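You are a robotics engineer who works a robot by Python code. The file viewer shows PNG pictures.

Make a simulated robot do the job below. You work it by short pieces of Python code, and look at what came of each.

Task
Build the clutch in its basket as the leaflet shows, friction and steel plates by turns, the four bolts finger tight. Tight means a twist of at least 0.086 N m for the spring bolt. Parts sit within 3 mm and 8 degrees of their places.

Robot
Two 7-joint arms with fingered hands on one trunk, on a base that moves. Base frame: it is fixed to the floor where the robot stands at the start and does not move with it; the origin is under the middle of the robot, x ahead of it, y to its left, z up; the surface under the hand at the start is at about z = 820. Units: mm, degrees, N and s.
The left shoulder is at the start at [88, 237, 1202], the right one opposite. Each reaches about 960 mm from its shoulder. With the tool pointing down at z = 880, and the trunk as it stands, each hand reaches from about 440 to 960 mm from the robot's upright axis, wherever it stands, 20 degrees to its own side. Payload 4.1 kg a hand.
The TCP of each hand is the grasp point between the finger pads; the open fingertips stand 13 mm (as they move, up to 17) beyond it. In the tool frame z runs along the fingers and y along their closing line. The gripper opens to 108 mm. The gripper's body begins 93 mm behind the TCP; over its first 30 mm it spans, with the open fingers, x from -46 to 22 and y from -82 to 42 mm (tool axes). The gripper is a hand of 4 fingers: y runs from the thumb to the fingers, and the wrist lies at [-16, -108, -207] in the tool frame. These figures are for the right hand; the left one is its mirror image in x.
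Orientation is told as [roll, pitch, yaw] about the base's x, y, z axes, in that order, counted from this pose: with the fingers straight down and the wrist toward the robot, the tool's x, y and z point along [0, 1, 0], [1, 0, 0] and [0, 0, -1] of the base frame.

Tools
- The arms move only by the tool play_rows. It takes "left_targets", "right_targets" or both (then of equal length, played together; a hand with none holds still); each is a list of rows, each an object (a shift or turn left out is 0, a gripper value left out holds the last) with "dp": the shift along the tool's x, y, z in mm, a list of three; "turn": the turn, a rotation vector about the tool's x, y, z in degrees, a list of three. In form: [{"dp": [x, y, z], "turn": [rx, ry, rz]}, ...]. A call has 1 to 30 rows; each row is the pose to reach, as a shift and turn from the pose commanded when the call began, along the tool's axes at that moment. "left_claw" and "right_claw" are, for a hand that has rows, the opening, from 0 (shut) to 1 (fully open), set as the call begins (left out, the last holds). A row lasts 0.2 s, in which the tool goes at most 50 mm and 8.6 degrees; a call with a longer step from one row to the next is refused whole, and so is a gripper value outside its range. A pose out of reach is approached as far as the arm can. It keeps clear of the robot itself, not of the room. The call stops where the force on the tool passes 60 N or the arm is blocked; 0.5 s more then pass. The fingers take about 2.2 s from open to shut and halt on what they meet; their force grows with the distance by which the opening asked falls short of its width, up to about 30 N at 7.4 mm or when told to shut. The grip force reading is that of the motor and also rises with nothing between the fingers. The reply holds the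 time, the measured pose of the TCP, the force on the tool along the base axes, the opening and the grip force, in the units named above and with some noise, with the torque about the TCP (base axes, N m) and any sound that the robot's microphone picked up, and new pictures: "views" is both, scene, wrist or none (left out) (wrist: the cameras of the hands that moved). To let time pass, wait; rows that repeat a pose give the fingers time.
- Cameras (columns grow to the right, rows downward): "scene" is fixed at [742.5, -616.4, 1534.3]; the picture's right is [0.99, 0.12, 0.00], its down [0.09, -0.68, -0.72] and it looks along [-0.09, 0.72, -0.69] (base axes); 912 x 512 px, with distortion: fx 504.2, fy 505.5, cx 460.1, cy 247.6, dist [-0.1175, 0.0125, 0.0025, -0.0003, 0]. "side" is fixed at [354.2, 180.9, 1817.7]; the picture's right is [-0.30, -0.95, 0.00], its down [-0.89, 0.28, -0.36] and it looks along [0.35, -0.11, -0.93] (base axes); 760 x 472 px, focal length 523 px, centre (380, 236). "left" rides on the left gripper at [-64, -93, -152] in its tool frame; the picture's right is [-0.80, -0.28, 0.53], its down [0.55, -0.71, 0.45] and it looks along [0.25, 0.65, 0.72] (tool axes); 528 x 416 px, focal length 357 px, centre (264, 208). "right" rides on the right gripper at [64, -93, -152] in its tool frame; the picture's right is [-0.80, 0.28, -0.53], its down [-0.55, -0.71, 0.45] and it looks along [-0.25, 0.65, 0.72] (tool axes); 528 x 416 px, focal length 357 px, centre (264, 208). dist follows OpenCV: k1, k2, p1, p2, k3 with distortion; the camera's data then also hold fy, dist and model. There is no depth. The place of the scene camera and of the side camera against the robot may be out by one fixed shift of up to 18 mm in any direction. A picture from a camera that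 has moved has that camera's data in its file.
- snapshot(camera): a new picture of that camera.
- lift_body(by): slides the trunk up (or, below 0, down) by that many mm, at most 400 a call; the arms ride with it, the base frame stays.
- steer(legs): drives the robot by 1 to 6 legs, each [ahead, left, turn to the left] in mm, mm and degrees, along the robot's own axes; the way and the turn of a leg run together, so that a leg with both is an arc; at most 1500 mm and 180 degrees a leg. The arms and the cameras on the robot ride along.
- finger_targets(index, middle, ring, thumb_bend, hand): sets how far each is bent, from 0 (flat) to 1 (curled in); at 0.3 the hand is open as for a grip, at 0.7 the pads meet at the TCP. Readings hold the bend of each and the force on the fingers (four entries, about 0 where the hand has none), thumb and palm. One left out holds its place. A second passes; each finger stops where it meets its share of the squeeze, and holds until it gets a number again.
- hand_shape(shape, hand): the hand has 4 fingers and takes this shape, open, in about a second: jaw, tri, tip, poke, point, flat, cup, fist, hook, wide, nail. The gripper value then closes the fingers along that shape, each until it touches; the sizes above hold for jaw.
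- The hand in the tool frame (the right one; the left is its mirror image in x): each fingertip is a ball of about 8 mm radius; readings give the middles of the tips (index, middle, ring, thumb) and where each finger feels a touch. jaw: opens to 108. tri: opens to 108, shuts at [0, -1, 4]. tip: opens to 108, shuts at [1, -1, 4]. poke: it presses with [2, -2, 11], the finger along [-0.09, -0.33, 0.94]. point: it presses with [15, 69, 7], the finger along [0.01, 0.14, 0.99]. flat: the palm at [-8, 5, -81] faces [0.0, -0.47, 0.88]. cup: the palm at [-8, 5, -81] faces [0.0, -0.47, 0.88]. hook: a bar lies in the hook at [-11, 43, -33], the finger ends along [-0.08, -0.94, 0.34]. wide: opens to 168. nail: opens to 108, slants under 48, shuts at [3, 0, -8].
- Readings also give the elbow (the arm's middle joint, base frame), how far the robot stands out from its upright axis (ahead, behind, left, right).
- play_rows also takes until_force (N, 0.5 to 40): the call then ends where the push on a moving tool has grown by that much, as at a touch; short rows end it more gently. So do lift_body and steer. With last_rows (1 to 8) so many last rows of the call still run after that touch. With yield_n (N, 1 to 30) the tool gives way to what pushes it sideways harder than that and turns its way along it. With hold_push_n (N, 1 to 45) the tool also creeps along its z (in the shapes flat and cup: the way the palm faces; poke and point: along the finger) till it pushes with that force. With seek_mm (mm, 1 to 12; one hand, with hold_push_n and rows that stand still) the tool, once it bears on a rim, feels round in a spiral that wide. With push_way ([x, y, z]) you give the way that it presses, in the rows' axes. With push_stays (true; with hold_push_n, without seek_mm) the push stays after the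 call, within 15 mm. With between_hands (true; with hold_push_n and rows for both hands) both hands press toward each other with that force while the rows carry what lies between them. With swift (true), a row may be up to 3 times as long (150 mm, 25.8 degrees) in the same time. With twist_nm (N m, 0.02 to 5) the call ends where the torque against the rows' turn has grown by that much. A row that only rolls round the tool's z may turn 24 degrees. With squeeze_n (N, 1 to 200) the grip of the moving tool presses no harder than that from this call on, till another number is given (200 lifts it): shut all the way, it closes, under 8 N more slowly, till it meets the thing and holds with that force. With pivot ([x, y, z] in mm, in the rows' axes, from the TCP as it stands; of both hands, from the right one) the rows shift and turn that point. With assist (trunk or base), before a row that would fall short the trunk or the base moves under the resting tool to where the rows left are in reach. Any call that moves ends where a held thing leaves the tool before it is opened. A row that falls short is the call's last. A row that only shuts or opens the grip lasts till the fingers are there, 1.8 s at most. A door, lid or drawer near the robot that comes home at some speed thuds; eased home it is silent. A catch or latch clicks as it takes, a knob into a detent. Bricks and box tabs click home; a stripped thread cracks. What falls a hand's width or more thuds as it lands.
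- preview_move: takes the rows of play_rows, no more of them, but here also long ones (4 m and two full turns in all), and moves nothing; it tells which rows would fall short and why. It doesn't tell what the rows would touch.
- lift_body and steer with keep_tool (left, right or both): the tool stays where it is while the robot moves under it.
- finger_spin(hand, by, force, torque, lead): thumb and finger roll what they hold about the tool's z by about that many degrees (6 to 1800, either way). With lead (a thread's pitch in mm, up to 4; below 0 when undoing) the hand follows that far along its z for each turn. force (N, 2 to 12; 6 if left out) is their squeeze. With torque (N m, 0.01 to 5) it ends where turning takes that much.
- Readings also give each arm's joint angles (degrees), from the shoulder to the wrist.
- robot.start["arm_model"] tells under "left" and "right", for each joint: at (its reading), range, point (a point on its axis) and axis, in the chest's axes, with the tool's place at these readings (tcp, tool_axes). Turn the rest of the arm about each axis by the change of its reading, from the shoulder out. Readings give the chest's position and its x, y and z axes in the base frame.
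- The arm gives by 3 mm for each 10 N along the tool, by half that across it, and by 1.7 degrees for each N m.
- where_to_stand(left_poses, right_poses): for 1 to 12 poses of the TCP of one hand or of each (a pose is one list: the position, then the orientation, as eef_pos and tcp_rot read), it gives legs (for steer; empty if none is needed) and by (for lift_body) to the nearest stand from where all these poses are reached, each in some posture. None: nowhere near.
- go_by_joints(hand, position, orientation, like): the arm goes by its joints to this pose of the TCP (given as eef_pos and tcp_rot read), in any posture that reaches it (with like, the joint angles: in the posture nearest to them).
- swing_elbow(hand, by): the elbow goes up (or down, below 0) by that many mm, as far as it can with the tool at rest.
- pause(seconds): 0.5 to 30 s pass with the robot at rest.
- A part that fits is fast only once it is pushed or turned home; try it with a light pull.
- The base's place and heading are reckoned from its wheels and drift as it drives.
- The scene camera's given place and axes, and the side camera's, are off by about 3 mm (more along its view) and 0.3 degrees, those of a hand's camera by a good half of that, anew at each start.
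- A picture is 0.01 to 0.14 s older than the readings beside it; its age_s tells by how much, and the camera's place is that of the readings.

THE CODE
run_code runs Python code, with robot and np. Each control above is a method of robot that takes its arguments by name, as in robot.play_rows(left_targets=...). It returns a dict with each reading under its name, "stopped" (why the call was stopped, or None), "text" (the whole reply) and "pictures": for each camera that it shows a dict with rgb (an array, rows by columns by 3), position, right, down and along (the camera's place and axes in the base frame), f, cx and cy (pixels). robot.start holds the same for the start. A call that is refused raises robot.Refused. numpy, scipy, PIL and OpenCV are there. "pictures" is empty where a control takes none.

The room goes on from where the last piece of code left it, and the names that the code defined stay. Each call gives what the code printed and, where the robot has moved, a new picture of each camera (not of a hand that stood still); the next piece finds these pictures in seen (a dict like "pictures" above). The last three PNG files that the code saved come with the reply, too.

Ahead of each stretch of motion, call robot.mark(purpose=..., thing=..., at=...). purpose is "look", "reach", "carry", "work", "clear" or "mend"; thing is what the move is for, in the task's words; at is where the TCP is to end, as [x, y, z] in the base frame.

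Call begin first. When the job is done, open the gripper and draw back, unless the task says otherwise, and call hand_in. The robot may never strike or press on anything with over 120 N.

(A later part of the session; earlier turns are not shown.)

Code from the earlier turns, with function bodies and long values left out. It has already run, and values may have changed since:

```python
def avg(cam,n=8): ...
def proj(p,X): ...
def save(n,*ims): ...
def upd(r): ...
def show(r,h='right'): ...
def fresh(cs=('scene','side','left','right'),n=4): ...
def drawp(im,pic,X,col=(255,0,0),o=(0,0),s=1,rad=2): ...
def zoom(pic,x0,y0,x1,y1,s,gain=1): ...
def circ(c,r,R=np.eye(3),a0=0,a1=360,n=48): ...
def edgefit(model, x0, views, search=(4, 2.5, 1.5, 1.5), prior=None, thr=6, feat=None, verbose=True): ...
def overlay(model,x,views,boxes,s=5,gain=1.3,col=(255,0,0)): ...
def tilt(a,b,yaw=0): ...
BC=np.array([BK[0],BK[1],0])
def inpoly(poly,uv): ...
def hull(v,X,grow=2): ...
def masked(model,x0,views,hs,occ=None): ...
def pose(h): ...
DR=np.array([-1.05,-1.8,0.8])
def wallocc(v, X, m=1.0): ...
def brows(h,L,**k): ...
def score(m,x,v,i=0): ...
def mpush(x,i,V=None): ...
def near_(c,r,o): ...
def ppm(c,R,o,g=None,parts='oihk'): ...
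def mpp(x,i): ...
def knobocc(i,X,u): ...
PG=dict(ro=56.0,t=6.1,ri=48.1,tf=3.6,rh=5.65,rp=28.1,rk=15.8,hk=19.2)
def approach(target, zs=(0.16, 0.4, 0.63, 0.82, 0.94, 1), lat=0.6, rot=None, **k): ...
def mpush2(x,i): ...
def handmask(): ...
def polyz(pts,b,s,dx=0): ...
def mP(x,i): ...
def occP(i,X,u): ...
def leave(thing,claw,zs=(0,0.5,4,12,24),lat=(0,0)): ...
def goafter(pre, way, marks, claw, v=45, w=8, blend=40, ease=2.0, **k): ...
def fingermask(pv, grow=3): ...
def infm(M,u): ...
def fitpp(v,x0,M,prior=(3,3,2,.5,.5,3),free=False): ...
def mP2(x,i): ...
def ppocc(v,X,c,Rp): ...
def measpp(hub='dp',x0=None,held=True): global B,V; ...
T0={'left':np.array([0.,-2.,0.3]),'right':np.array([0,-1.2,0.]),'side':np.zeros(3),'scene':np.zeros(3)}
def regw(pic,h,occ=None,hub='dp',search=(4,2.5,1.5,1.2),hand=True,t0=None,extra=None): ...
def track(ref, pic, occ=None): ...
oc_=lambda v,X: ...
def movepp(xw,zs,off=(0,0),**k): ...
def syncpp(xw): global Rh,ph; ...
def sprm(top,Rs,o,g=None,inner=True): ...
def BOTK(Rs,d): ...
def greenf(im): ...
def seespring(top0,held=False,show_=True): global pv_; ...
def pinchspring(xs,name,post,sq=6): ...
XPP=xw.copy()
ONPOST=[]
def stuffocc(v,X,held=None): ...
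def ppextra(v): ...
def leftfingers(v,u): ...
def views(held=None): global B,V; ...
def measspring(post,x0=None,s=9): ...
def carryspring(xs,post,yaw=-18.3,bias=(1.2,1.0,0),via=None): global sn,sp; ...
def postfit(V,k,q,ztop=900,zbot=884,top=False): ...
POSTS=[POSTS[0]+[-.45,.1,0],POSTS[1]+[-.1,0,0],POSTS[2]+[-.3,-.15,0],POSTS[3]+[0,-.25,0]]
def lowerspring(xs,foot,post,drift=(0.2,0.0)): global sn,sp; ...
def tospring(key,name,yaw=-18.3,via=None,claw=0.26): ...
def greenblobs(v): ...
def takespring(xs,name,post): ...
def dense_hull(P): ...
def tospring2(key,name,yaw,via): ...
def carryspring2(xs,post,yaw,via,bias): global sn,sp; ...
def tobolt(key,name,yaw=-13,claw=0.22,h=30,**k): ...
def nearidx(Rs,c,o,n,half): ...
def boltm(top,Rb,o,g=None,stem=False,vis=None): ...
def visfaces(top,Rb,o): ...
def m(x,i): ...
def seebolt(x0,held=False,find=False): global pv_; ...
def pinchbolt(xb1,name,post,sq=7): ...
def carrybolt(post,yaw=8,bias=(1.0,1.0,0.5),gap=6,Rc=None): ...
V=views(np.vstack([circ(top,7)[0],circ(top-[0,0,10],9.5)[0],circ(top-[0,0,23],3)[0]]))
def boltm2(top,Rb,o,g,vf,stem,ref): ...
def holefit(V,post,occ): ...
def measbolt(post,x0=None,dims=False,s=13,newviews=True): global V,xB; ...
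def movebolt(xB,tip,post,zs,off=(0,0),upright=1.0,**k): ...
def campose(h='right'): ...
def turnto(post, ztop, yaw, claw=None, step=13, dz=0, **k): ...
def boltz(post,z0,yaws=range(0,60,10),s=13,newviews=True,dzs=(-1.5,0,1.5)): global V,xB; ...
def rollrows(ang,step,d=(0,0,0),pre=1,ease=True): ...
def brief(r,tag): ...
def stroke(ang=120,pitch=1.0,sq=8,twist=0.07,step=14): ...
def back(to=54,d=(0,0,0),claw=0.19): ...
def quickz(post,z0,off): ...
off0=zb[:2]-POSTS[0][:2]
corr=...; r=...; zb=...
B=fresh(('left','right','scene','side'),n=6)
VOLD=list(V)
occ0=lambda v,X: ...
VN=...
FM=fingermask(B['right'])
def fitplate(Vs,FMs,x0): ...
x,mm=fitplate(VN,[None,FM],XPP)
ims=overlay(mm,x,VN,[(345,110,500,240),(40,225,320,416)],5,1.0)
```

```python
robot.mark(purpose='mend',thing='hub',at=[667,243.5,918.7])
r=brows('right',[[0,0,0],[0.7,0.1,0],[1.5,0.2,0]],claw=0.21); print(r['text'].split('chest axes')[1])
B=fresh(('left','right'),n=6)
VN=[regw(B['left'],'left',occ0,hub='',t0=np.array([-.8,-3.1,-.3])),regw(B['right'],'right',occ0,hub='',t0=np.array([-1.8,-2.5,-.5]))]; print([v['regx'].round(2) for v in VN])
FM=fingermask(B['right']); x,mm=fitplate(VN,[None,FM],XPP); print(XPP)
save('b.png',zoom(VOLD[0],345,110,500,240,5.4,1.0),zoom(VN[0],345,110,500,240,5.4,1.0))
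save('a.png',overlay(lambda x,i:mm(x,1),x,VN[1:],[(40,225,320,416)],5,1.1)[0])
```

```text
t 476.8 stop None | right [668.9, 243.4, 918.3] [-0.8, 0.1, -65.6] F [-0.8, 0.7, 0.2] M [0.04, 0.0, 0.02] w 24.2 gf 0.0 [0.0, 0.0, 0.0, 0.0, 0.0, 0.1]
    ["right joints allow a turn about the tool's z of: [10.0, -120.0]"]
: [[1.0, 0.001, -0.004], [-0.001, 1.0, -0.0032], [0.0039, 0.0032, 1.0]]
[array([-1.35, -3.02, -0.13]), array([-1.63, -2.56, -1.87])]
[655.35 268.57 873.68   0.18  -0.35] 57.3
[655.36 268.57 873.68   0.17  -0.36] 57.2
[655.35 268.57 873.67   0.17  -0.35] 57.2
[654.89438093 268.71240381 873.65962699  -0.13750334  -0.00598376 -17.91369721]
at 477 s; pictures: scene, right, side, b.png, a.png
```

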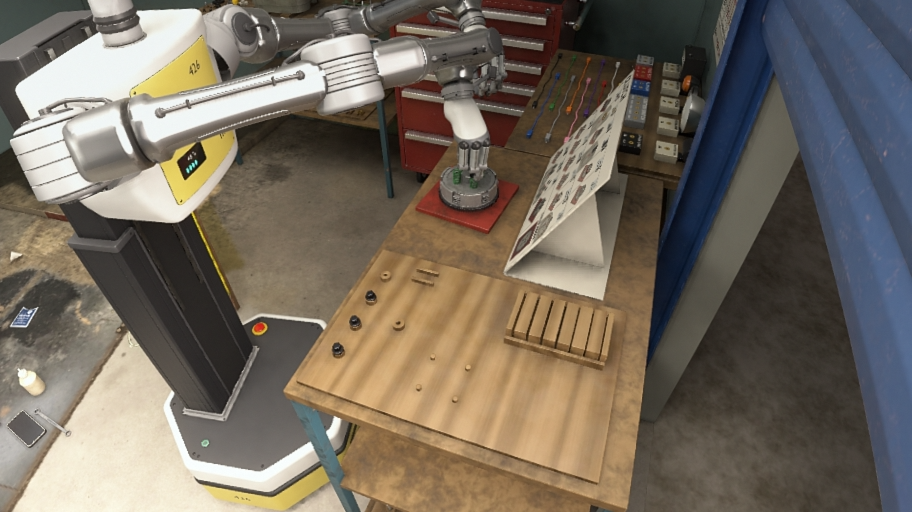

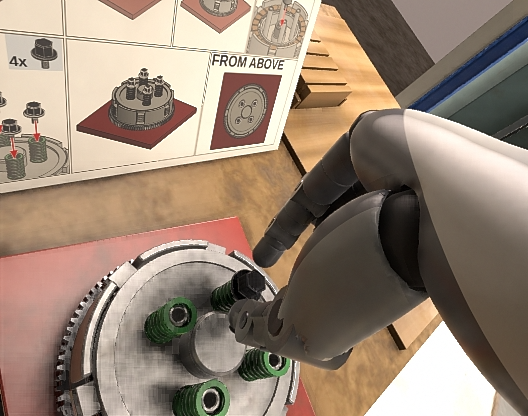

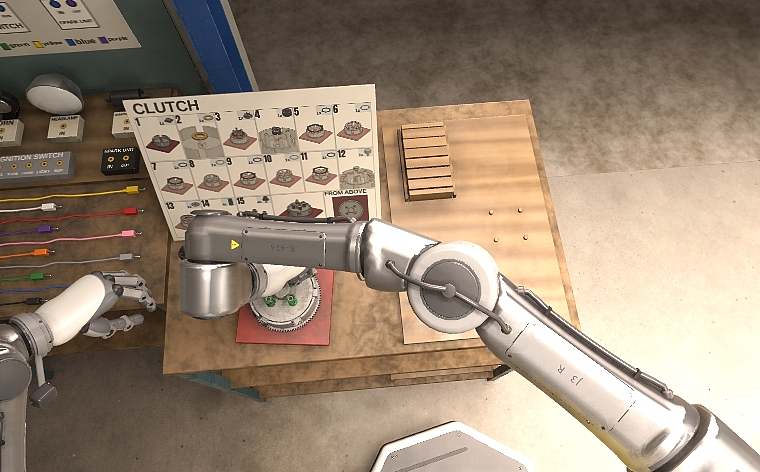

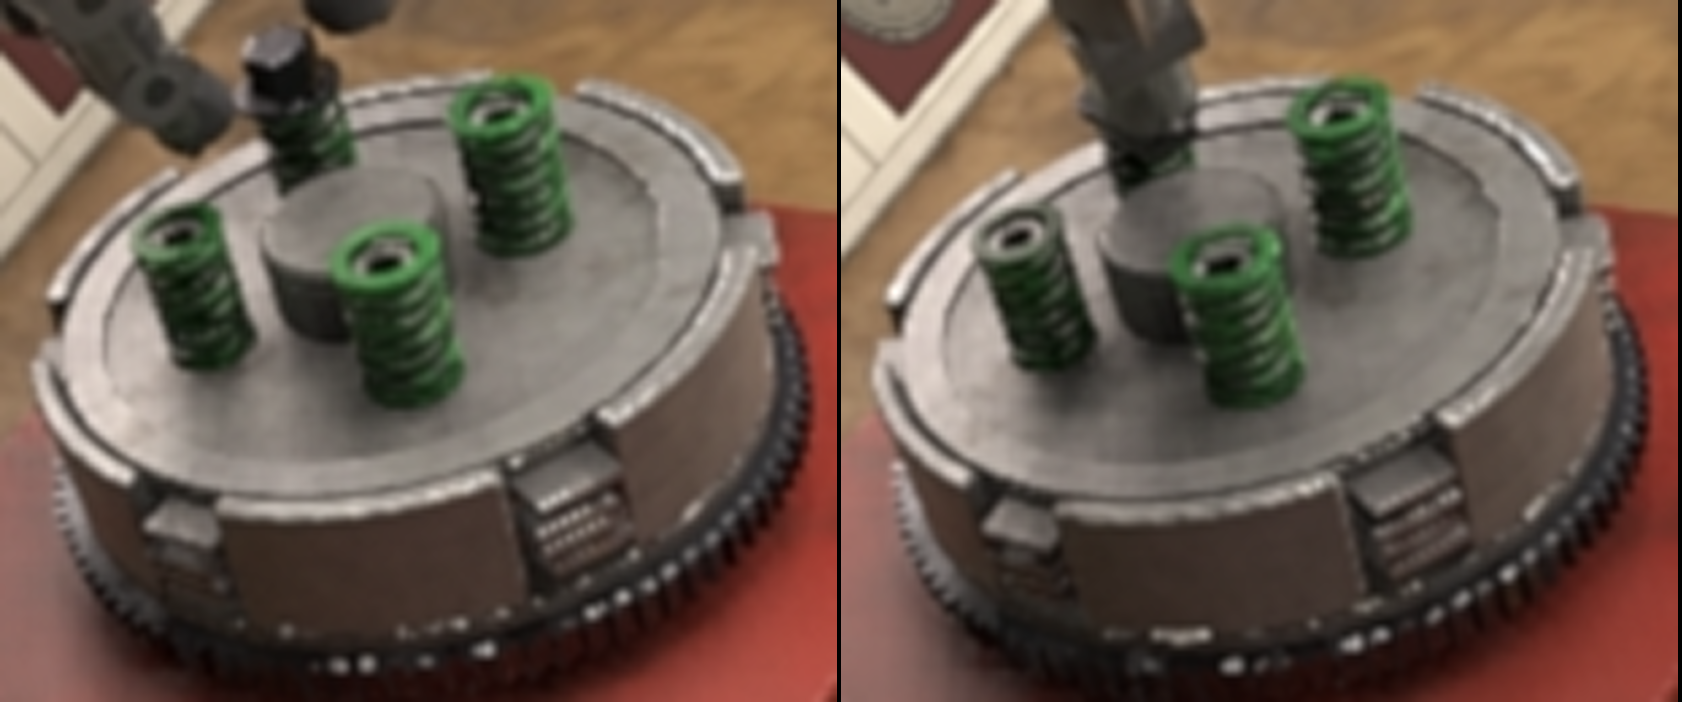

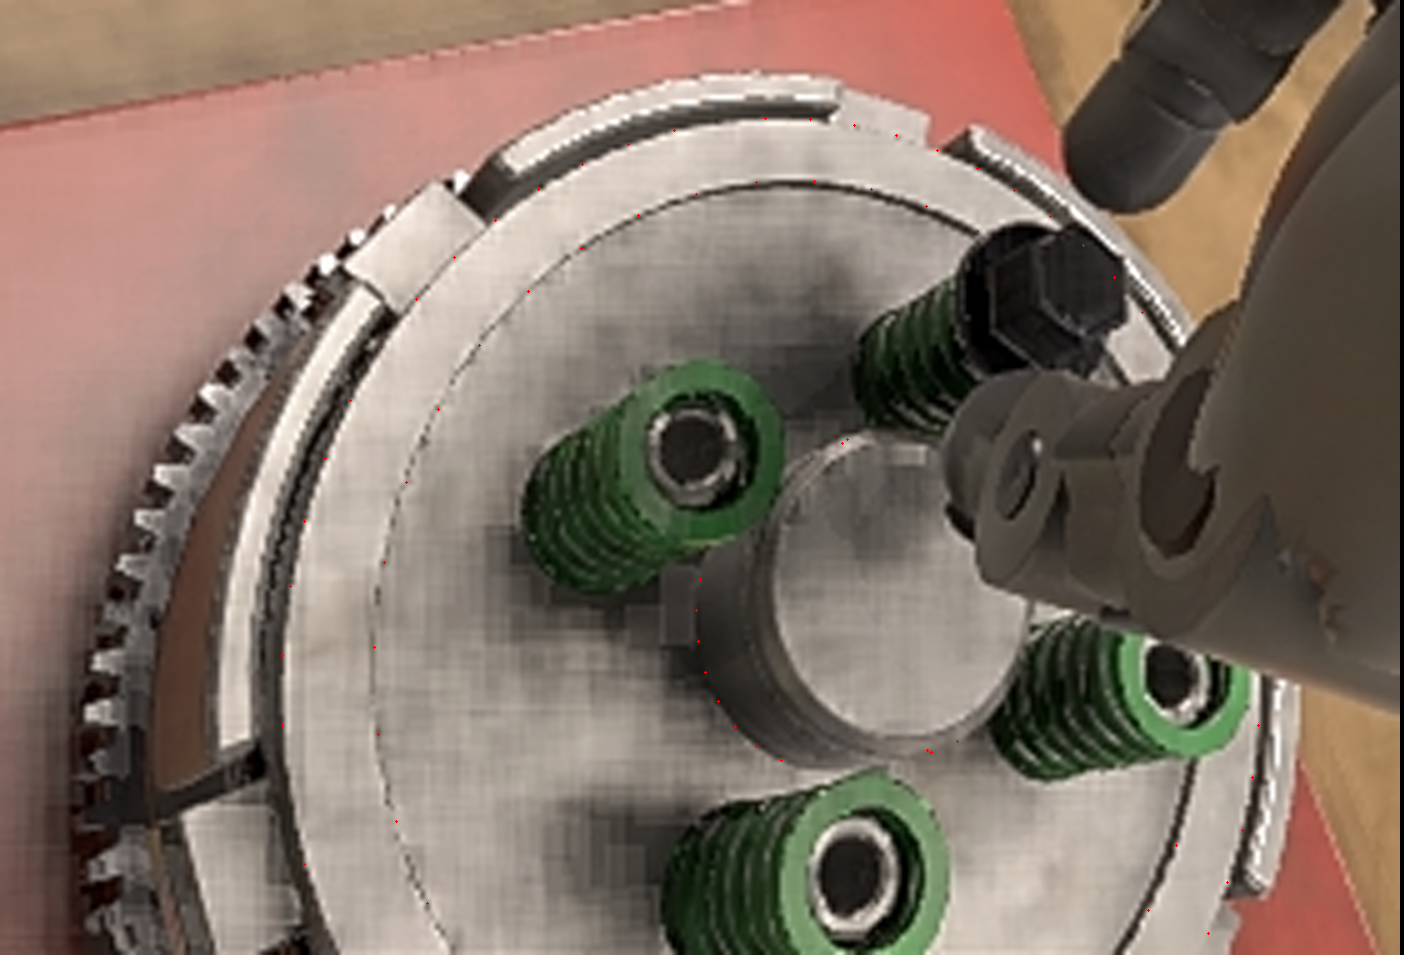

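```python
import inspect
B=fresh()
save('a.png',zoom(B['left'],0,0,528,416,2))
save('b.png',zoom(B['right'],0,0,528,416,2))
save('c.png',zoom(B['scene'],0,0,912,512,1.5))
```

```text
at 477 s; pictures: a.png, b.png, c.png
```

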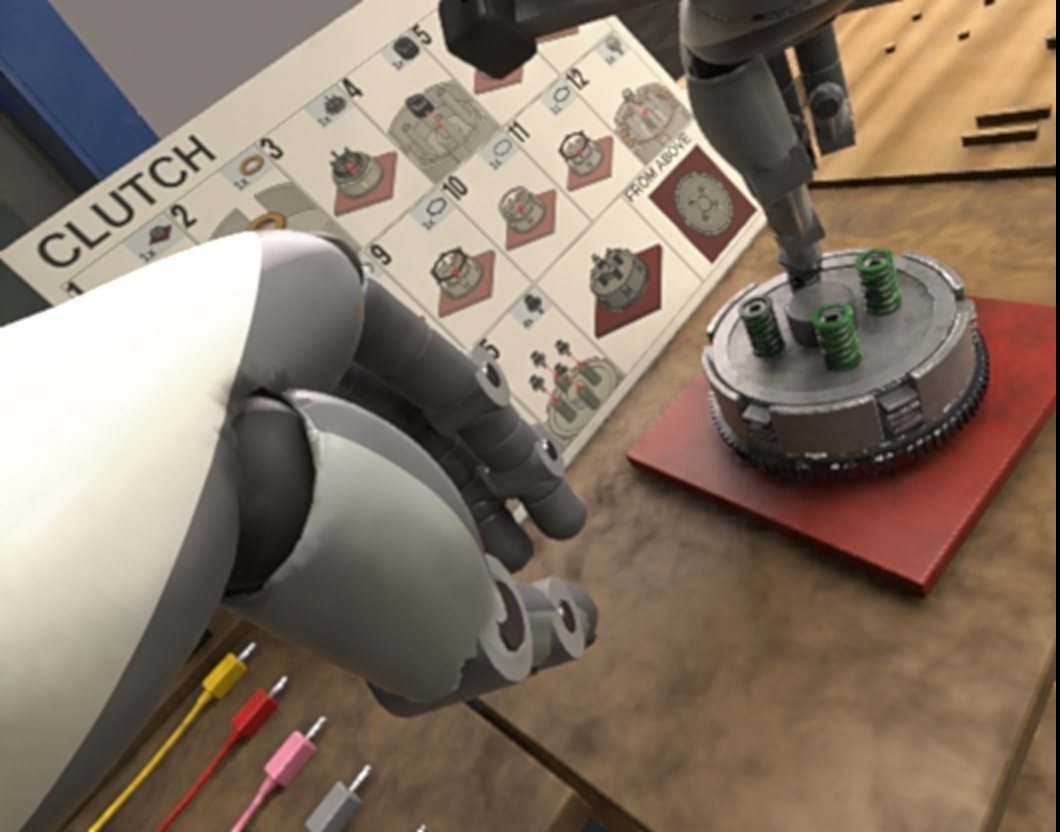

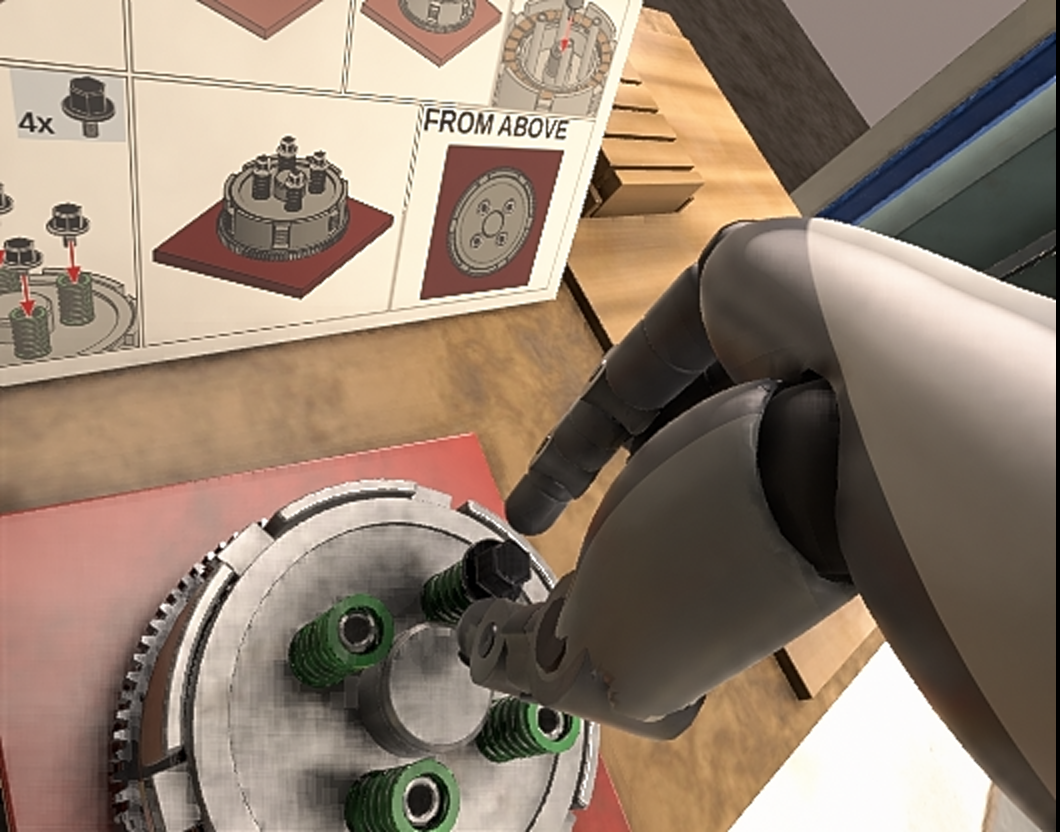

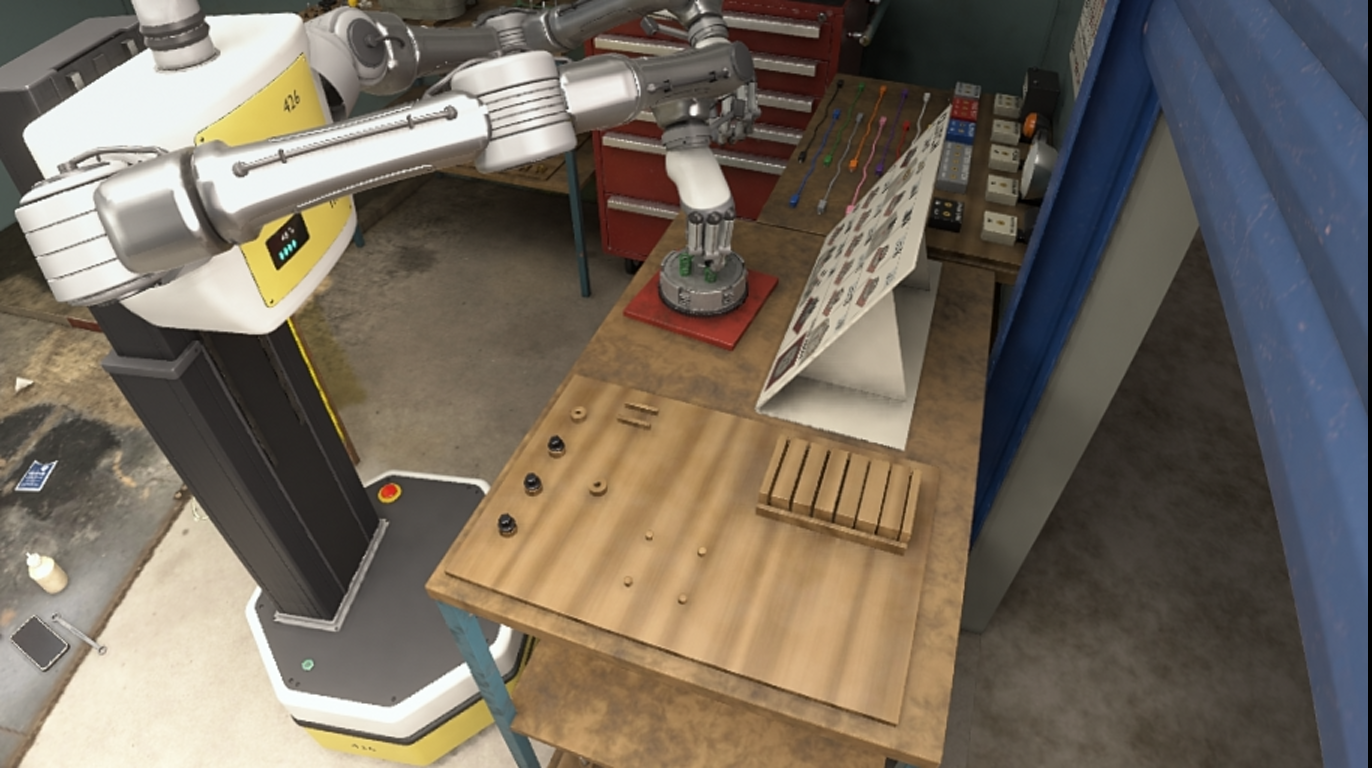

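```python
names=[k for k,v in globals().items() if not k.startswith('_')]
x=boltz(POSTS[0]+[1.4,0.4,0],916.3)
print(x, x[3]%60)
```

```text
reg [[-1.8, -2.9, -0.1], [-1.9, -2.1, -1.2]] [238, 250]
top z 915.50  flange underside 904.70  yaw 45.9  score 61.9 off [-0.22 -0.9 ] top in tool [ 0.74 -0.49  0.79]
[668.58812248 243.54712788 915.49761554  45.92902082] 45.9290208220297
at 477 s; pictures: a.png
```

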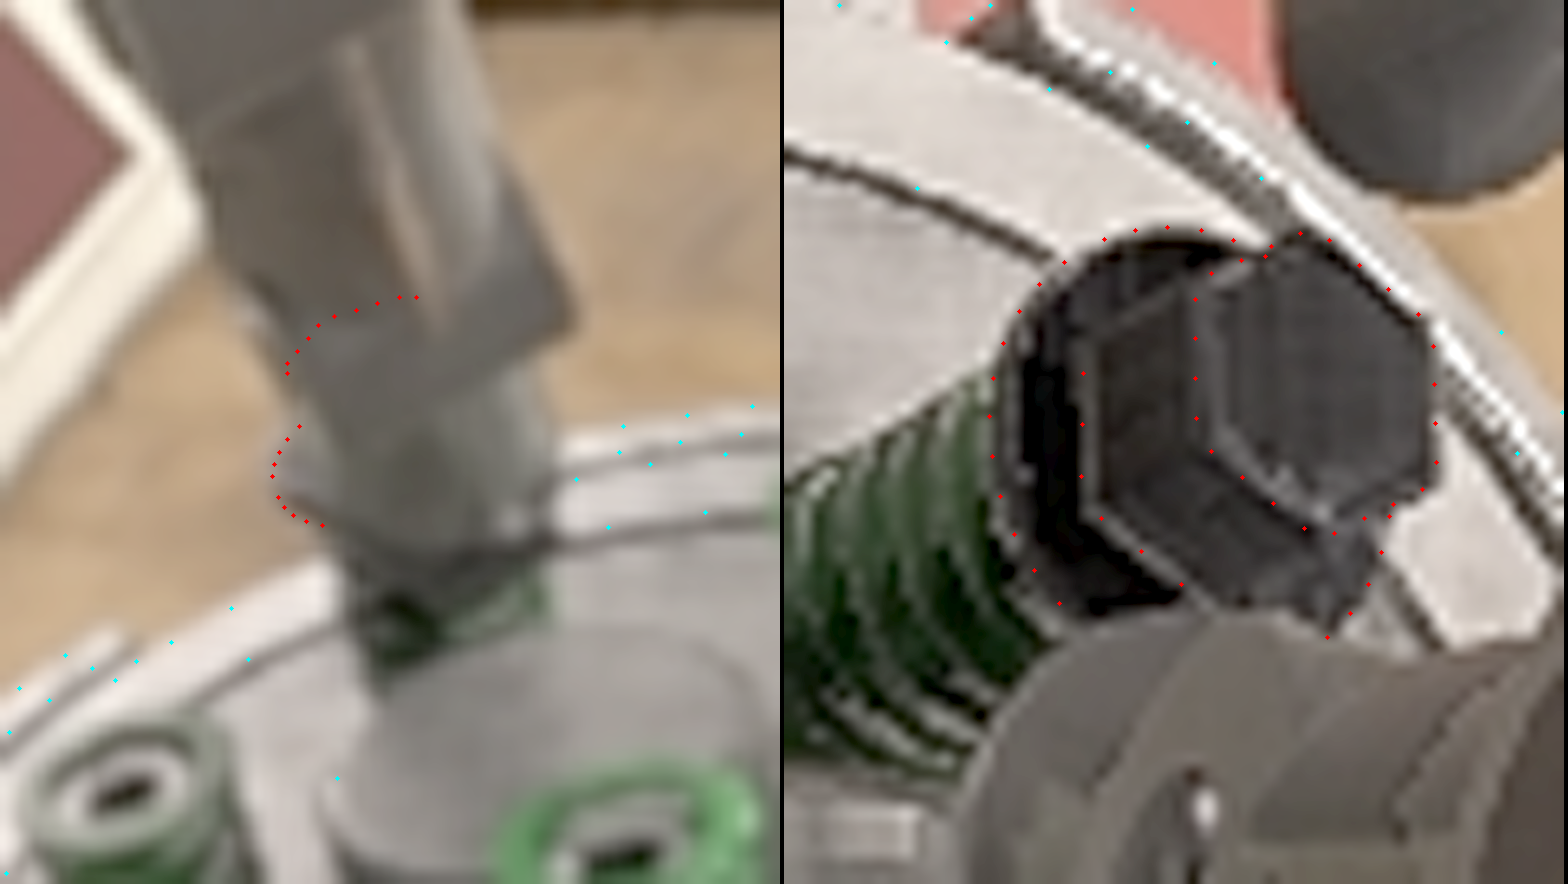

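```python
p,R=pose('right')
robot.mark(purpose='mend',thing='hub nut (try it with a light pull)',at=(p+[0,0,3]).round(1).tolist())
rows=rollrows(6.5,7,pre=0,ease=False)*3
r=upd(robot.play_rows(right_targets=rows,right_claw=0.02,squeeze_n=10)); show(r); print(r['right_fingertips'])
def platepose():
    global V
    V=views(); FM=fingermask(B['right'],1)
    import io,contextlib
    with contextlib.redirect_stdout(io.StringIO()): xp,mm=fitplate(V,[None,FM],XPP)
    print('   plate',(xp[:3]-XPP[:3]).round(2),'tilt',xp[3:5].round(2)); return xp
xp=platepose()
r=brows('right',[[0,0,1.8]]*5); xp=platepose()
```

```text
t 477.9 stop None | right [667.7, 244.1, 917.7] [-1.0, 0.1, -72.1] F [0.0, -0.6, 1.3] M [-0.02, -0.02, 0.02] w 6.2 gf 5.1 [3.0, 0.1, 0.0, 0.0, 1.8, 0.0]
    ["right joints allow a turn about the tool's z of: [10.0, -130.0]"]
[[0.9, 12.3, 5.4], [-8.9, -3.8, -50.8], [-26.5, -7.3, -60.2], [-0.2, -14.0, 4.4]]
reg [[-1.8, -3.1, -0.1], [-1.9, -3.7, -2.0]] [238, 250]
   plate [0.2  0.07 0.24] tilt [ 0.2  -0.13]
t 479.3 stop None | right [668.7, 242.4, 918.9] [-1.1, 0.0, -72.2] F [-1.6, 0.0, -2.9] M [-0.01, 0.02, -0.06] w 5.0 gf 9.8 [9.7, 0.0, 0.0, 0.0, 10.1, 0.0]
    ["right joints allow a turn about the tool's z of: [10.0, -130.0]"]
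reg [[-1.7, -3.9, -0.8], [-2.2, -2.3, -2.0]] [240, 250]
   plate [0.2  0.07 0.11] tilt [-0.3   0.03]
at 479 s; pictures: scene, right, side
```

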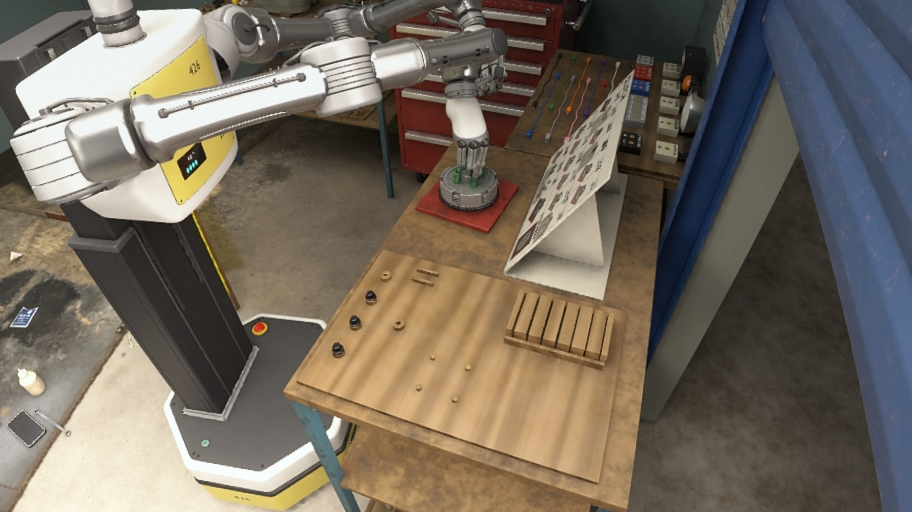

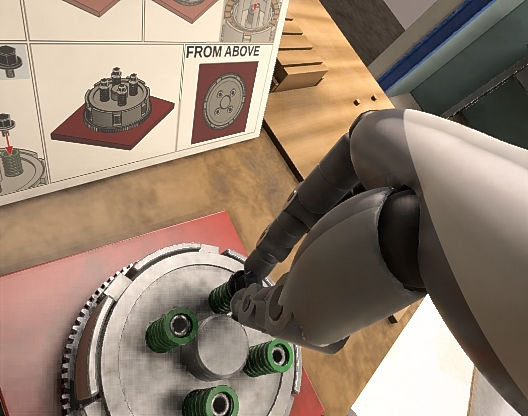

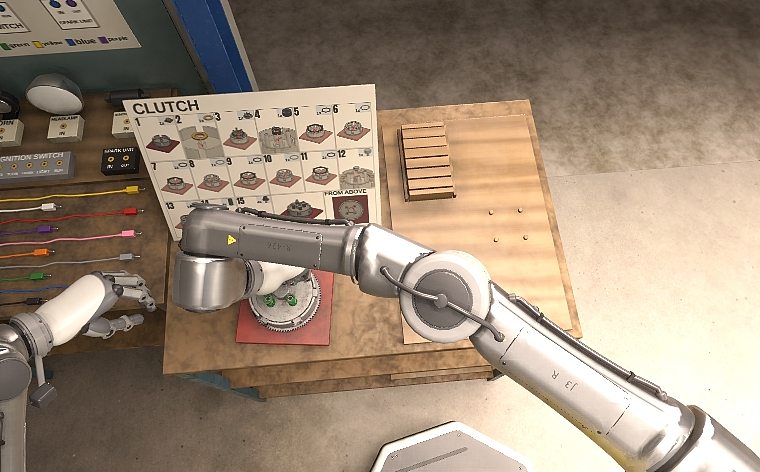

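```python
r=brows('right',[[0,0,1.5]]*4); xp=platepose(); print(r['right_fingertips'])
```

```text
t 480.2 stop None | right [666.9, 241.7, 920.4] [-1.1, 0.0, -72.2] F [-0.6, 1.6, -4.4] M [-0.03, 0.02, 0.01] w 4.9 gf 9.8 [8.8, 0.0, 0.0, 0.0, 10.4, 0.0]
    ["right joints allow a turn about the tool's z of: [10.0, -130.0]"]
reg [[-1.1, -4.6, -1.5], [-2.2, -2.7, -0.8]] [239, 247]
   plate [0.13 0.08 0.24] tilt [-0.64 -0.29]
[[2.5, 9.8, 4.8], [-9.6, -2.7, -63.1], [-27.5, -4.3, -71.0], [-0.2, -14.1, 4.3]]
at 480 s; pictures: scene, side
```

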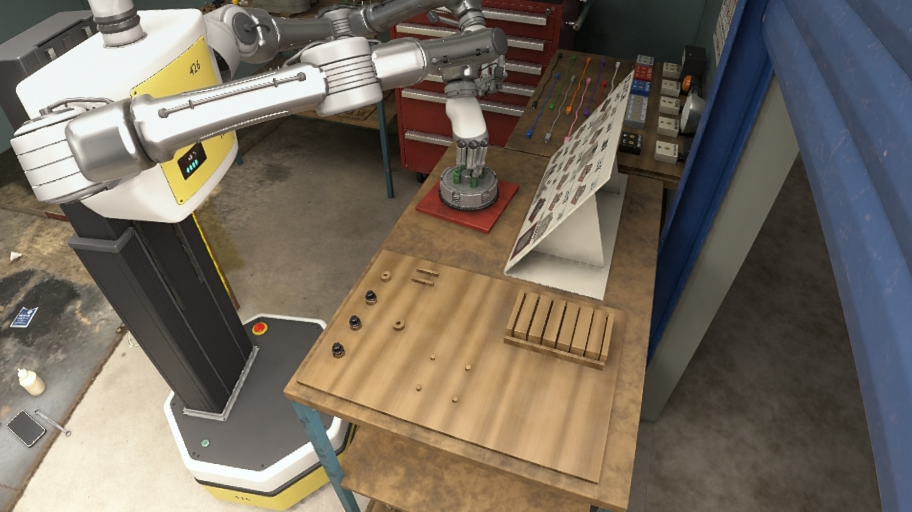

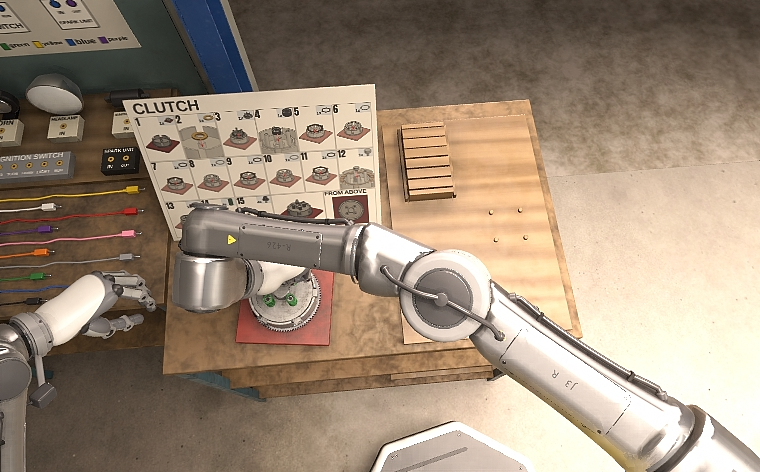

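```python
r=brows('right',[[-0.6,1.9,0.0]]*4); xp=platepose(); print(r['right_fingertips'])
```

```text
t 481.1 stop None | right [667.7, 244.7, 920.6] [-1.1, -0.1, -72.2] F [-0.6, -2.0, -4.1] M [-0.04, 0.0, -0.04] w 4.9 gf 10.1 [10.3, 0.0, 0.1, 0.0, 9.2, 0.1]
    ["right joints allow a turn about the tool's z of: [10.0, -130.0]"]
reg [[0.0, -5.7, -1.1], [-2.3, -3.4, 0.9]] [240, 244]
   plate [0.33 1.11 1.16] tilt [-1.22 -0.01]
[[1.7, 9.6, 5.3], [-9.6, -2.7, -63.1], [-27.5, -4.3, -71.0], [0.0, -13.3, 2.9]]
at 481 s; pictures: scene, side
```

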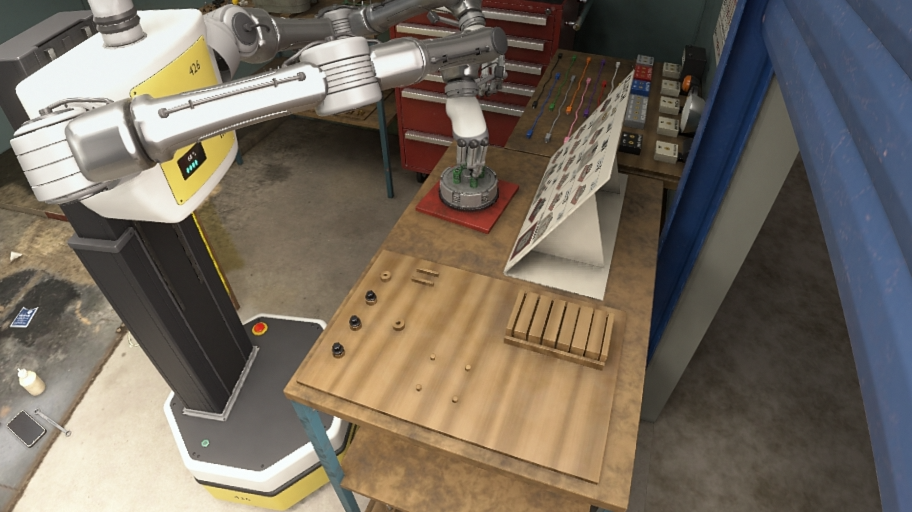

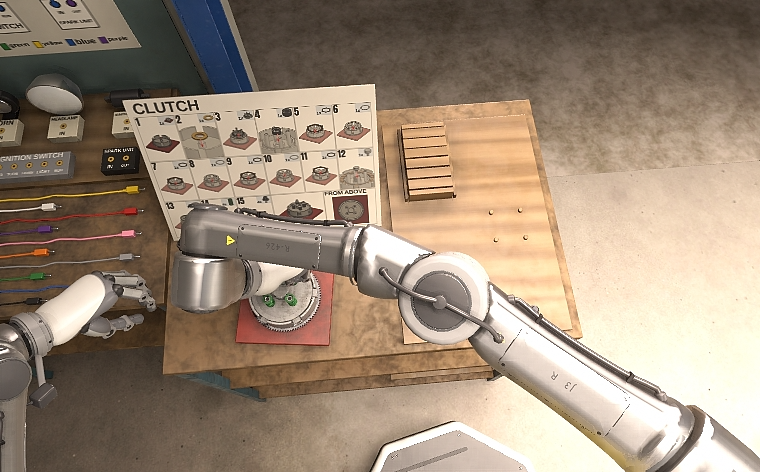

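```python
import io,contextlib
def platepose2(show_=True):
    global V,B
    B=fresh(('left','right'),n=5)
    V=[regw(B[h],h,lambda v,X:stuffocc(v,X,None)|(leftfingers(v,proj(v,X)) if h=='left' else False),hub=None,extra=None,t0=T0[h]) for h in ('left','right')]
    print('reg',[v['regx'].round(1).tolist() for v in V],[len(v['regpts']) for v in V]); FM=fingermask(B['right'],1)
    with contextlib.redirect_stdout(io.StringIO()): xp,mm=fitplate(V,[None,FM],XPP)
    print('   plate',(xp[:3]-XPP[:3]).round(2),'tilt',xp[3:5].round(2))
    if show_:
        bx=[]
        for v in V:
            u=proj(v,np.vstack([circ(xp[:3]+[0,0,30],60)[0],circ(BC+[0,0,845],70)[0]])); lo=np.maximum(u.min(0)-6,0).astype(int); hi=np.minimum(u.max(0)+6,v['rgb'].shape[1::-1]).astype(int); bx.append((lo[0],lo[1],hi[0],hi[1]))
        s=min(4.6,1640/sum(b[2]-b[0] for b in bx)); ims=overlay(mm,xp,V,bx,s,1)
        for im,v,b in zip(ims,V,bx): drawp(im,v,v['regpts'],(0,255,255),b[:2],s,1)
        save('a.png',*ims)
    return xp
xp=platepose2()
```

```text
reg [[-0.1, -3.6, 0.4], [-1.6, -2.4, 2.2]] [158, 166]
   plate [0.91 1.67 1.55] tilt [-1.87  0.36]
at 481 s; pictures: a.png
```

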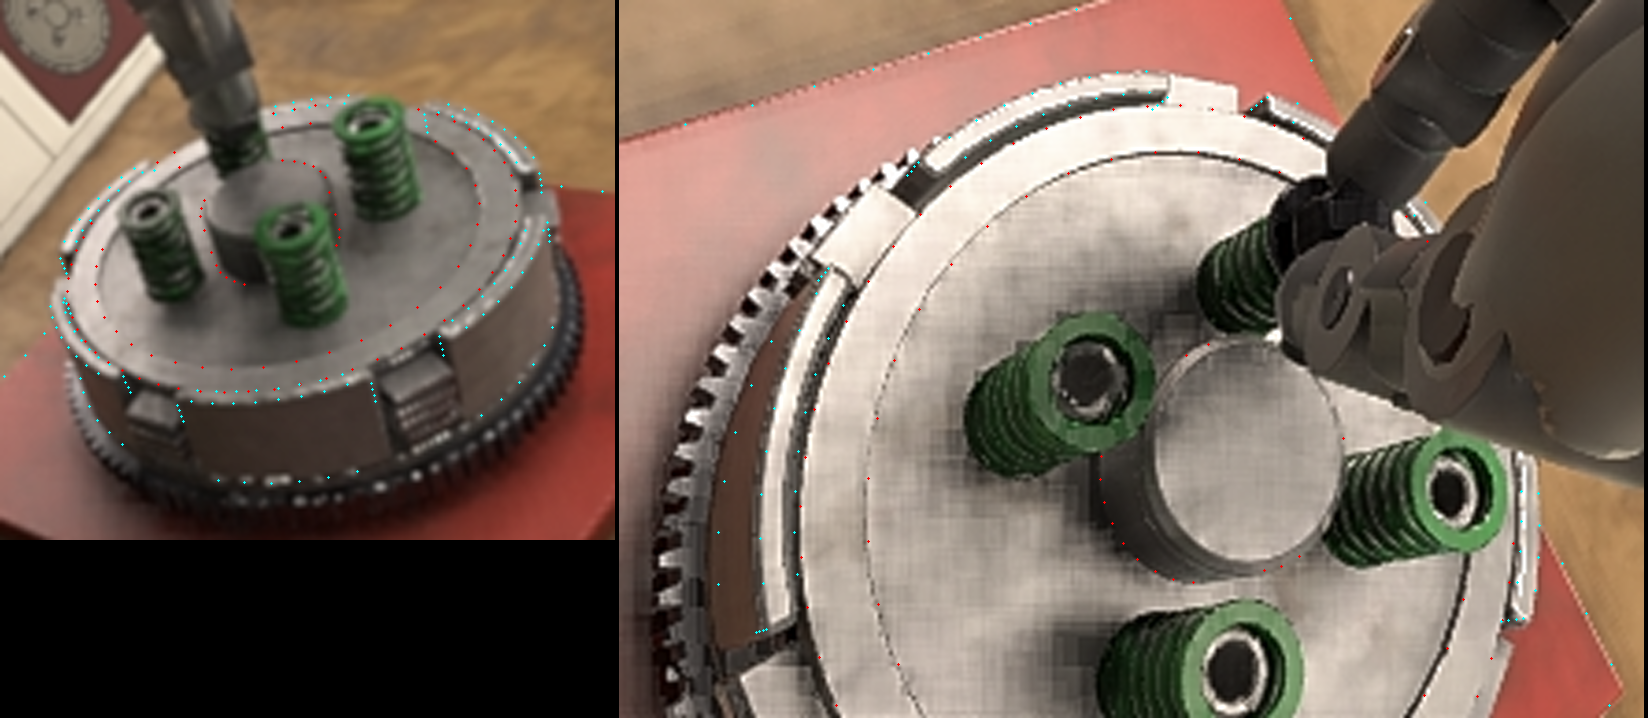

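```python
r=brows('right',[[0,0.3,1.0],[0,0.6,2.0]]+[[0,0.6,2.0]]*3,until_force=2.5); xp=platepose2(); print(r['right_fingertips'])
```

```text
t 482.6 stop None | right [666.7, 246.0, 921.9] [-1.1, -0.1, -72.2] F [-0.5, 0.7, -5.2] M [-0.06, 0.0, -0.03] w 3.2 gf 8.1 [9.4, 0.1, 0.0, 0.0, 9.7, 0.0]
    ["right joints allow a turn about the tool's z of: [10.0, -130.0]"]
reg [[-0.1, -3.7, 0.3], [-1.5, -3.8, -1.9]] [158, 171]
   plate [0.54 0.25 0.52] tilt [-2.23 -0.56]
[[1.7, 9.6, 5.3], [-9.6, -2.7, -63.1], [-27.5, -4.3, -71.0], [0.0, -13.0, 4.4]]
at 483 s; pictures: scene, side, a.png
```

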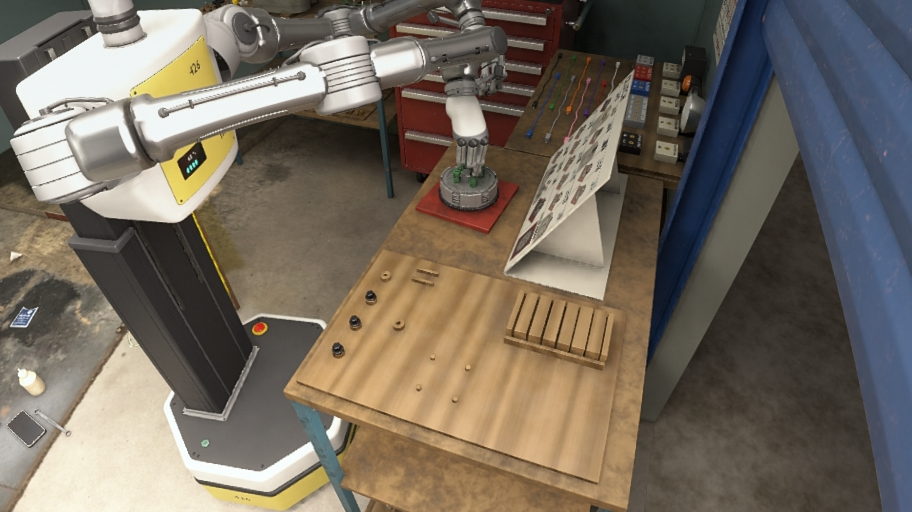

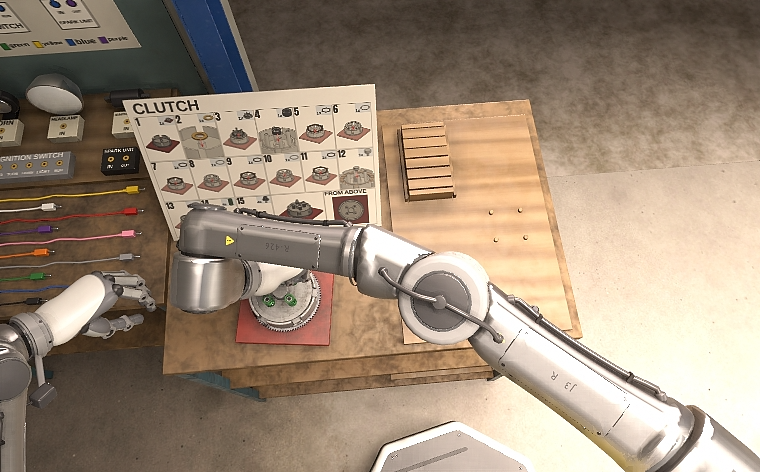

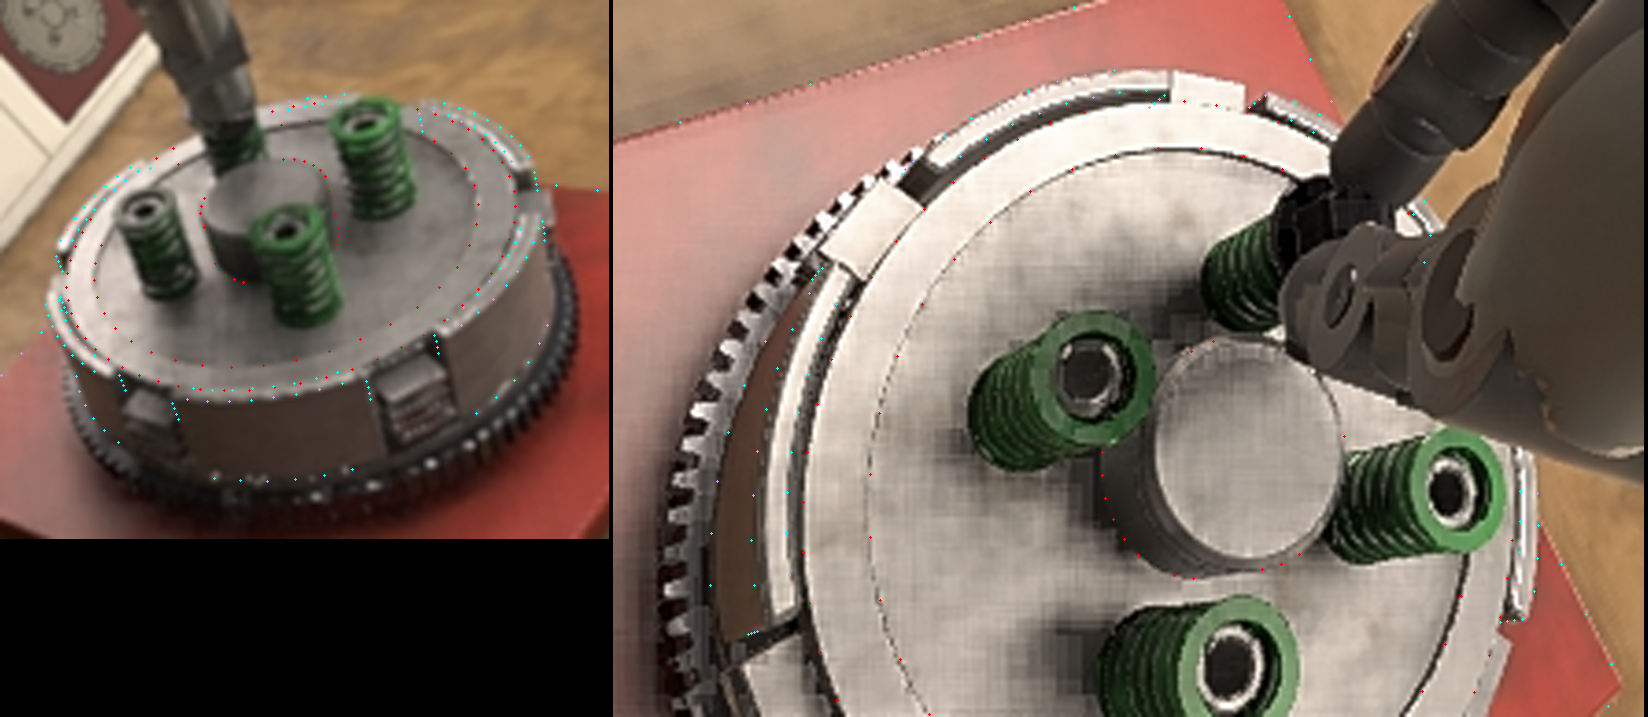

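```python
L1=avg('left',10); R1=avg('right',6); xp1=xp
r=brows('right',[[-0.3,0.9,1.3],[-0.6,1.8,2.6]]+[[-0.6,1.8,2.6]]*3,until_force=4); xp=platepose2(); print(r['right_fingertips'])
L2=avg('left',10); R2_=avg('right',6)
save('b.png',zoom(L1,340,105,505,250,5,1.2),zoom(L2,340,105,505,250,5,1.2))
```

```text
t 484.0 stop stopped in row 5 (right hand): the force on the tool changed by as much as was asked; the commanded pose now lies on the row's line, as far along as the tool got | right [668.8, 246.1, 928.1] [-1.0, 0.0, -72.2] F [-1.1, -2.2, 3.0] M [-0.03, 0.0, 0.0] w 3.2 gf 9.2 [0.0, 0.0, 0.1, 0.0, 0.0, 0.0]
    ["right joints allow a turn about the tool's z of: [10.0, -130.0]", "stopped in row 5 (right hand): the force on the tool changed by as much as was asked; the commanded pose now lies on the row's line, as far along as the tool got"]
reg [[-0.3, -2.6, 1.1], [-1.6, -3.3, -1.1]] [158, 172]
   plate [0.78 0.01 0.04] tilt [ 0.1  -0.09]
[[2.6, 5.9, 3.8], [-9.8, -4.0, -60.2], [-27.7, -6.2, -68.1], [1.6, -6.7, 2.0]]
at 484 s; pictures: scene, right, side, a.png, b.png
```

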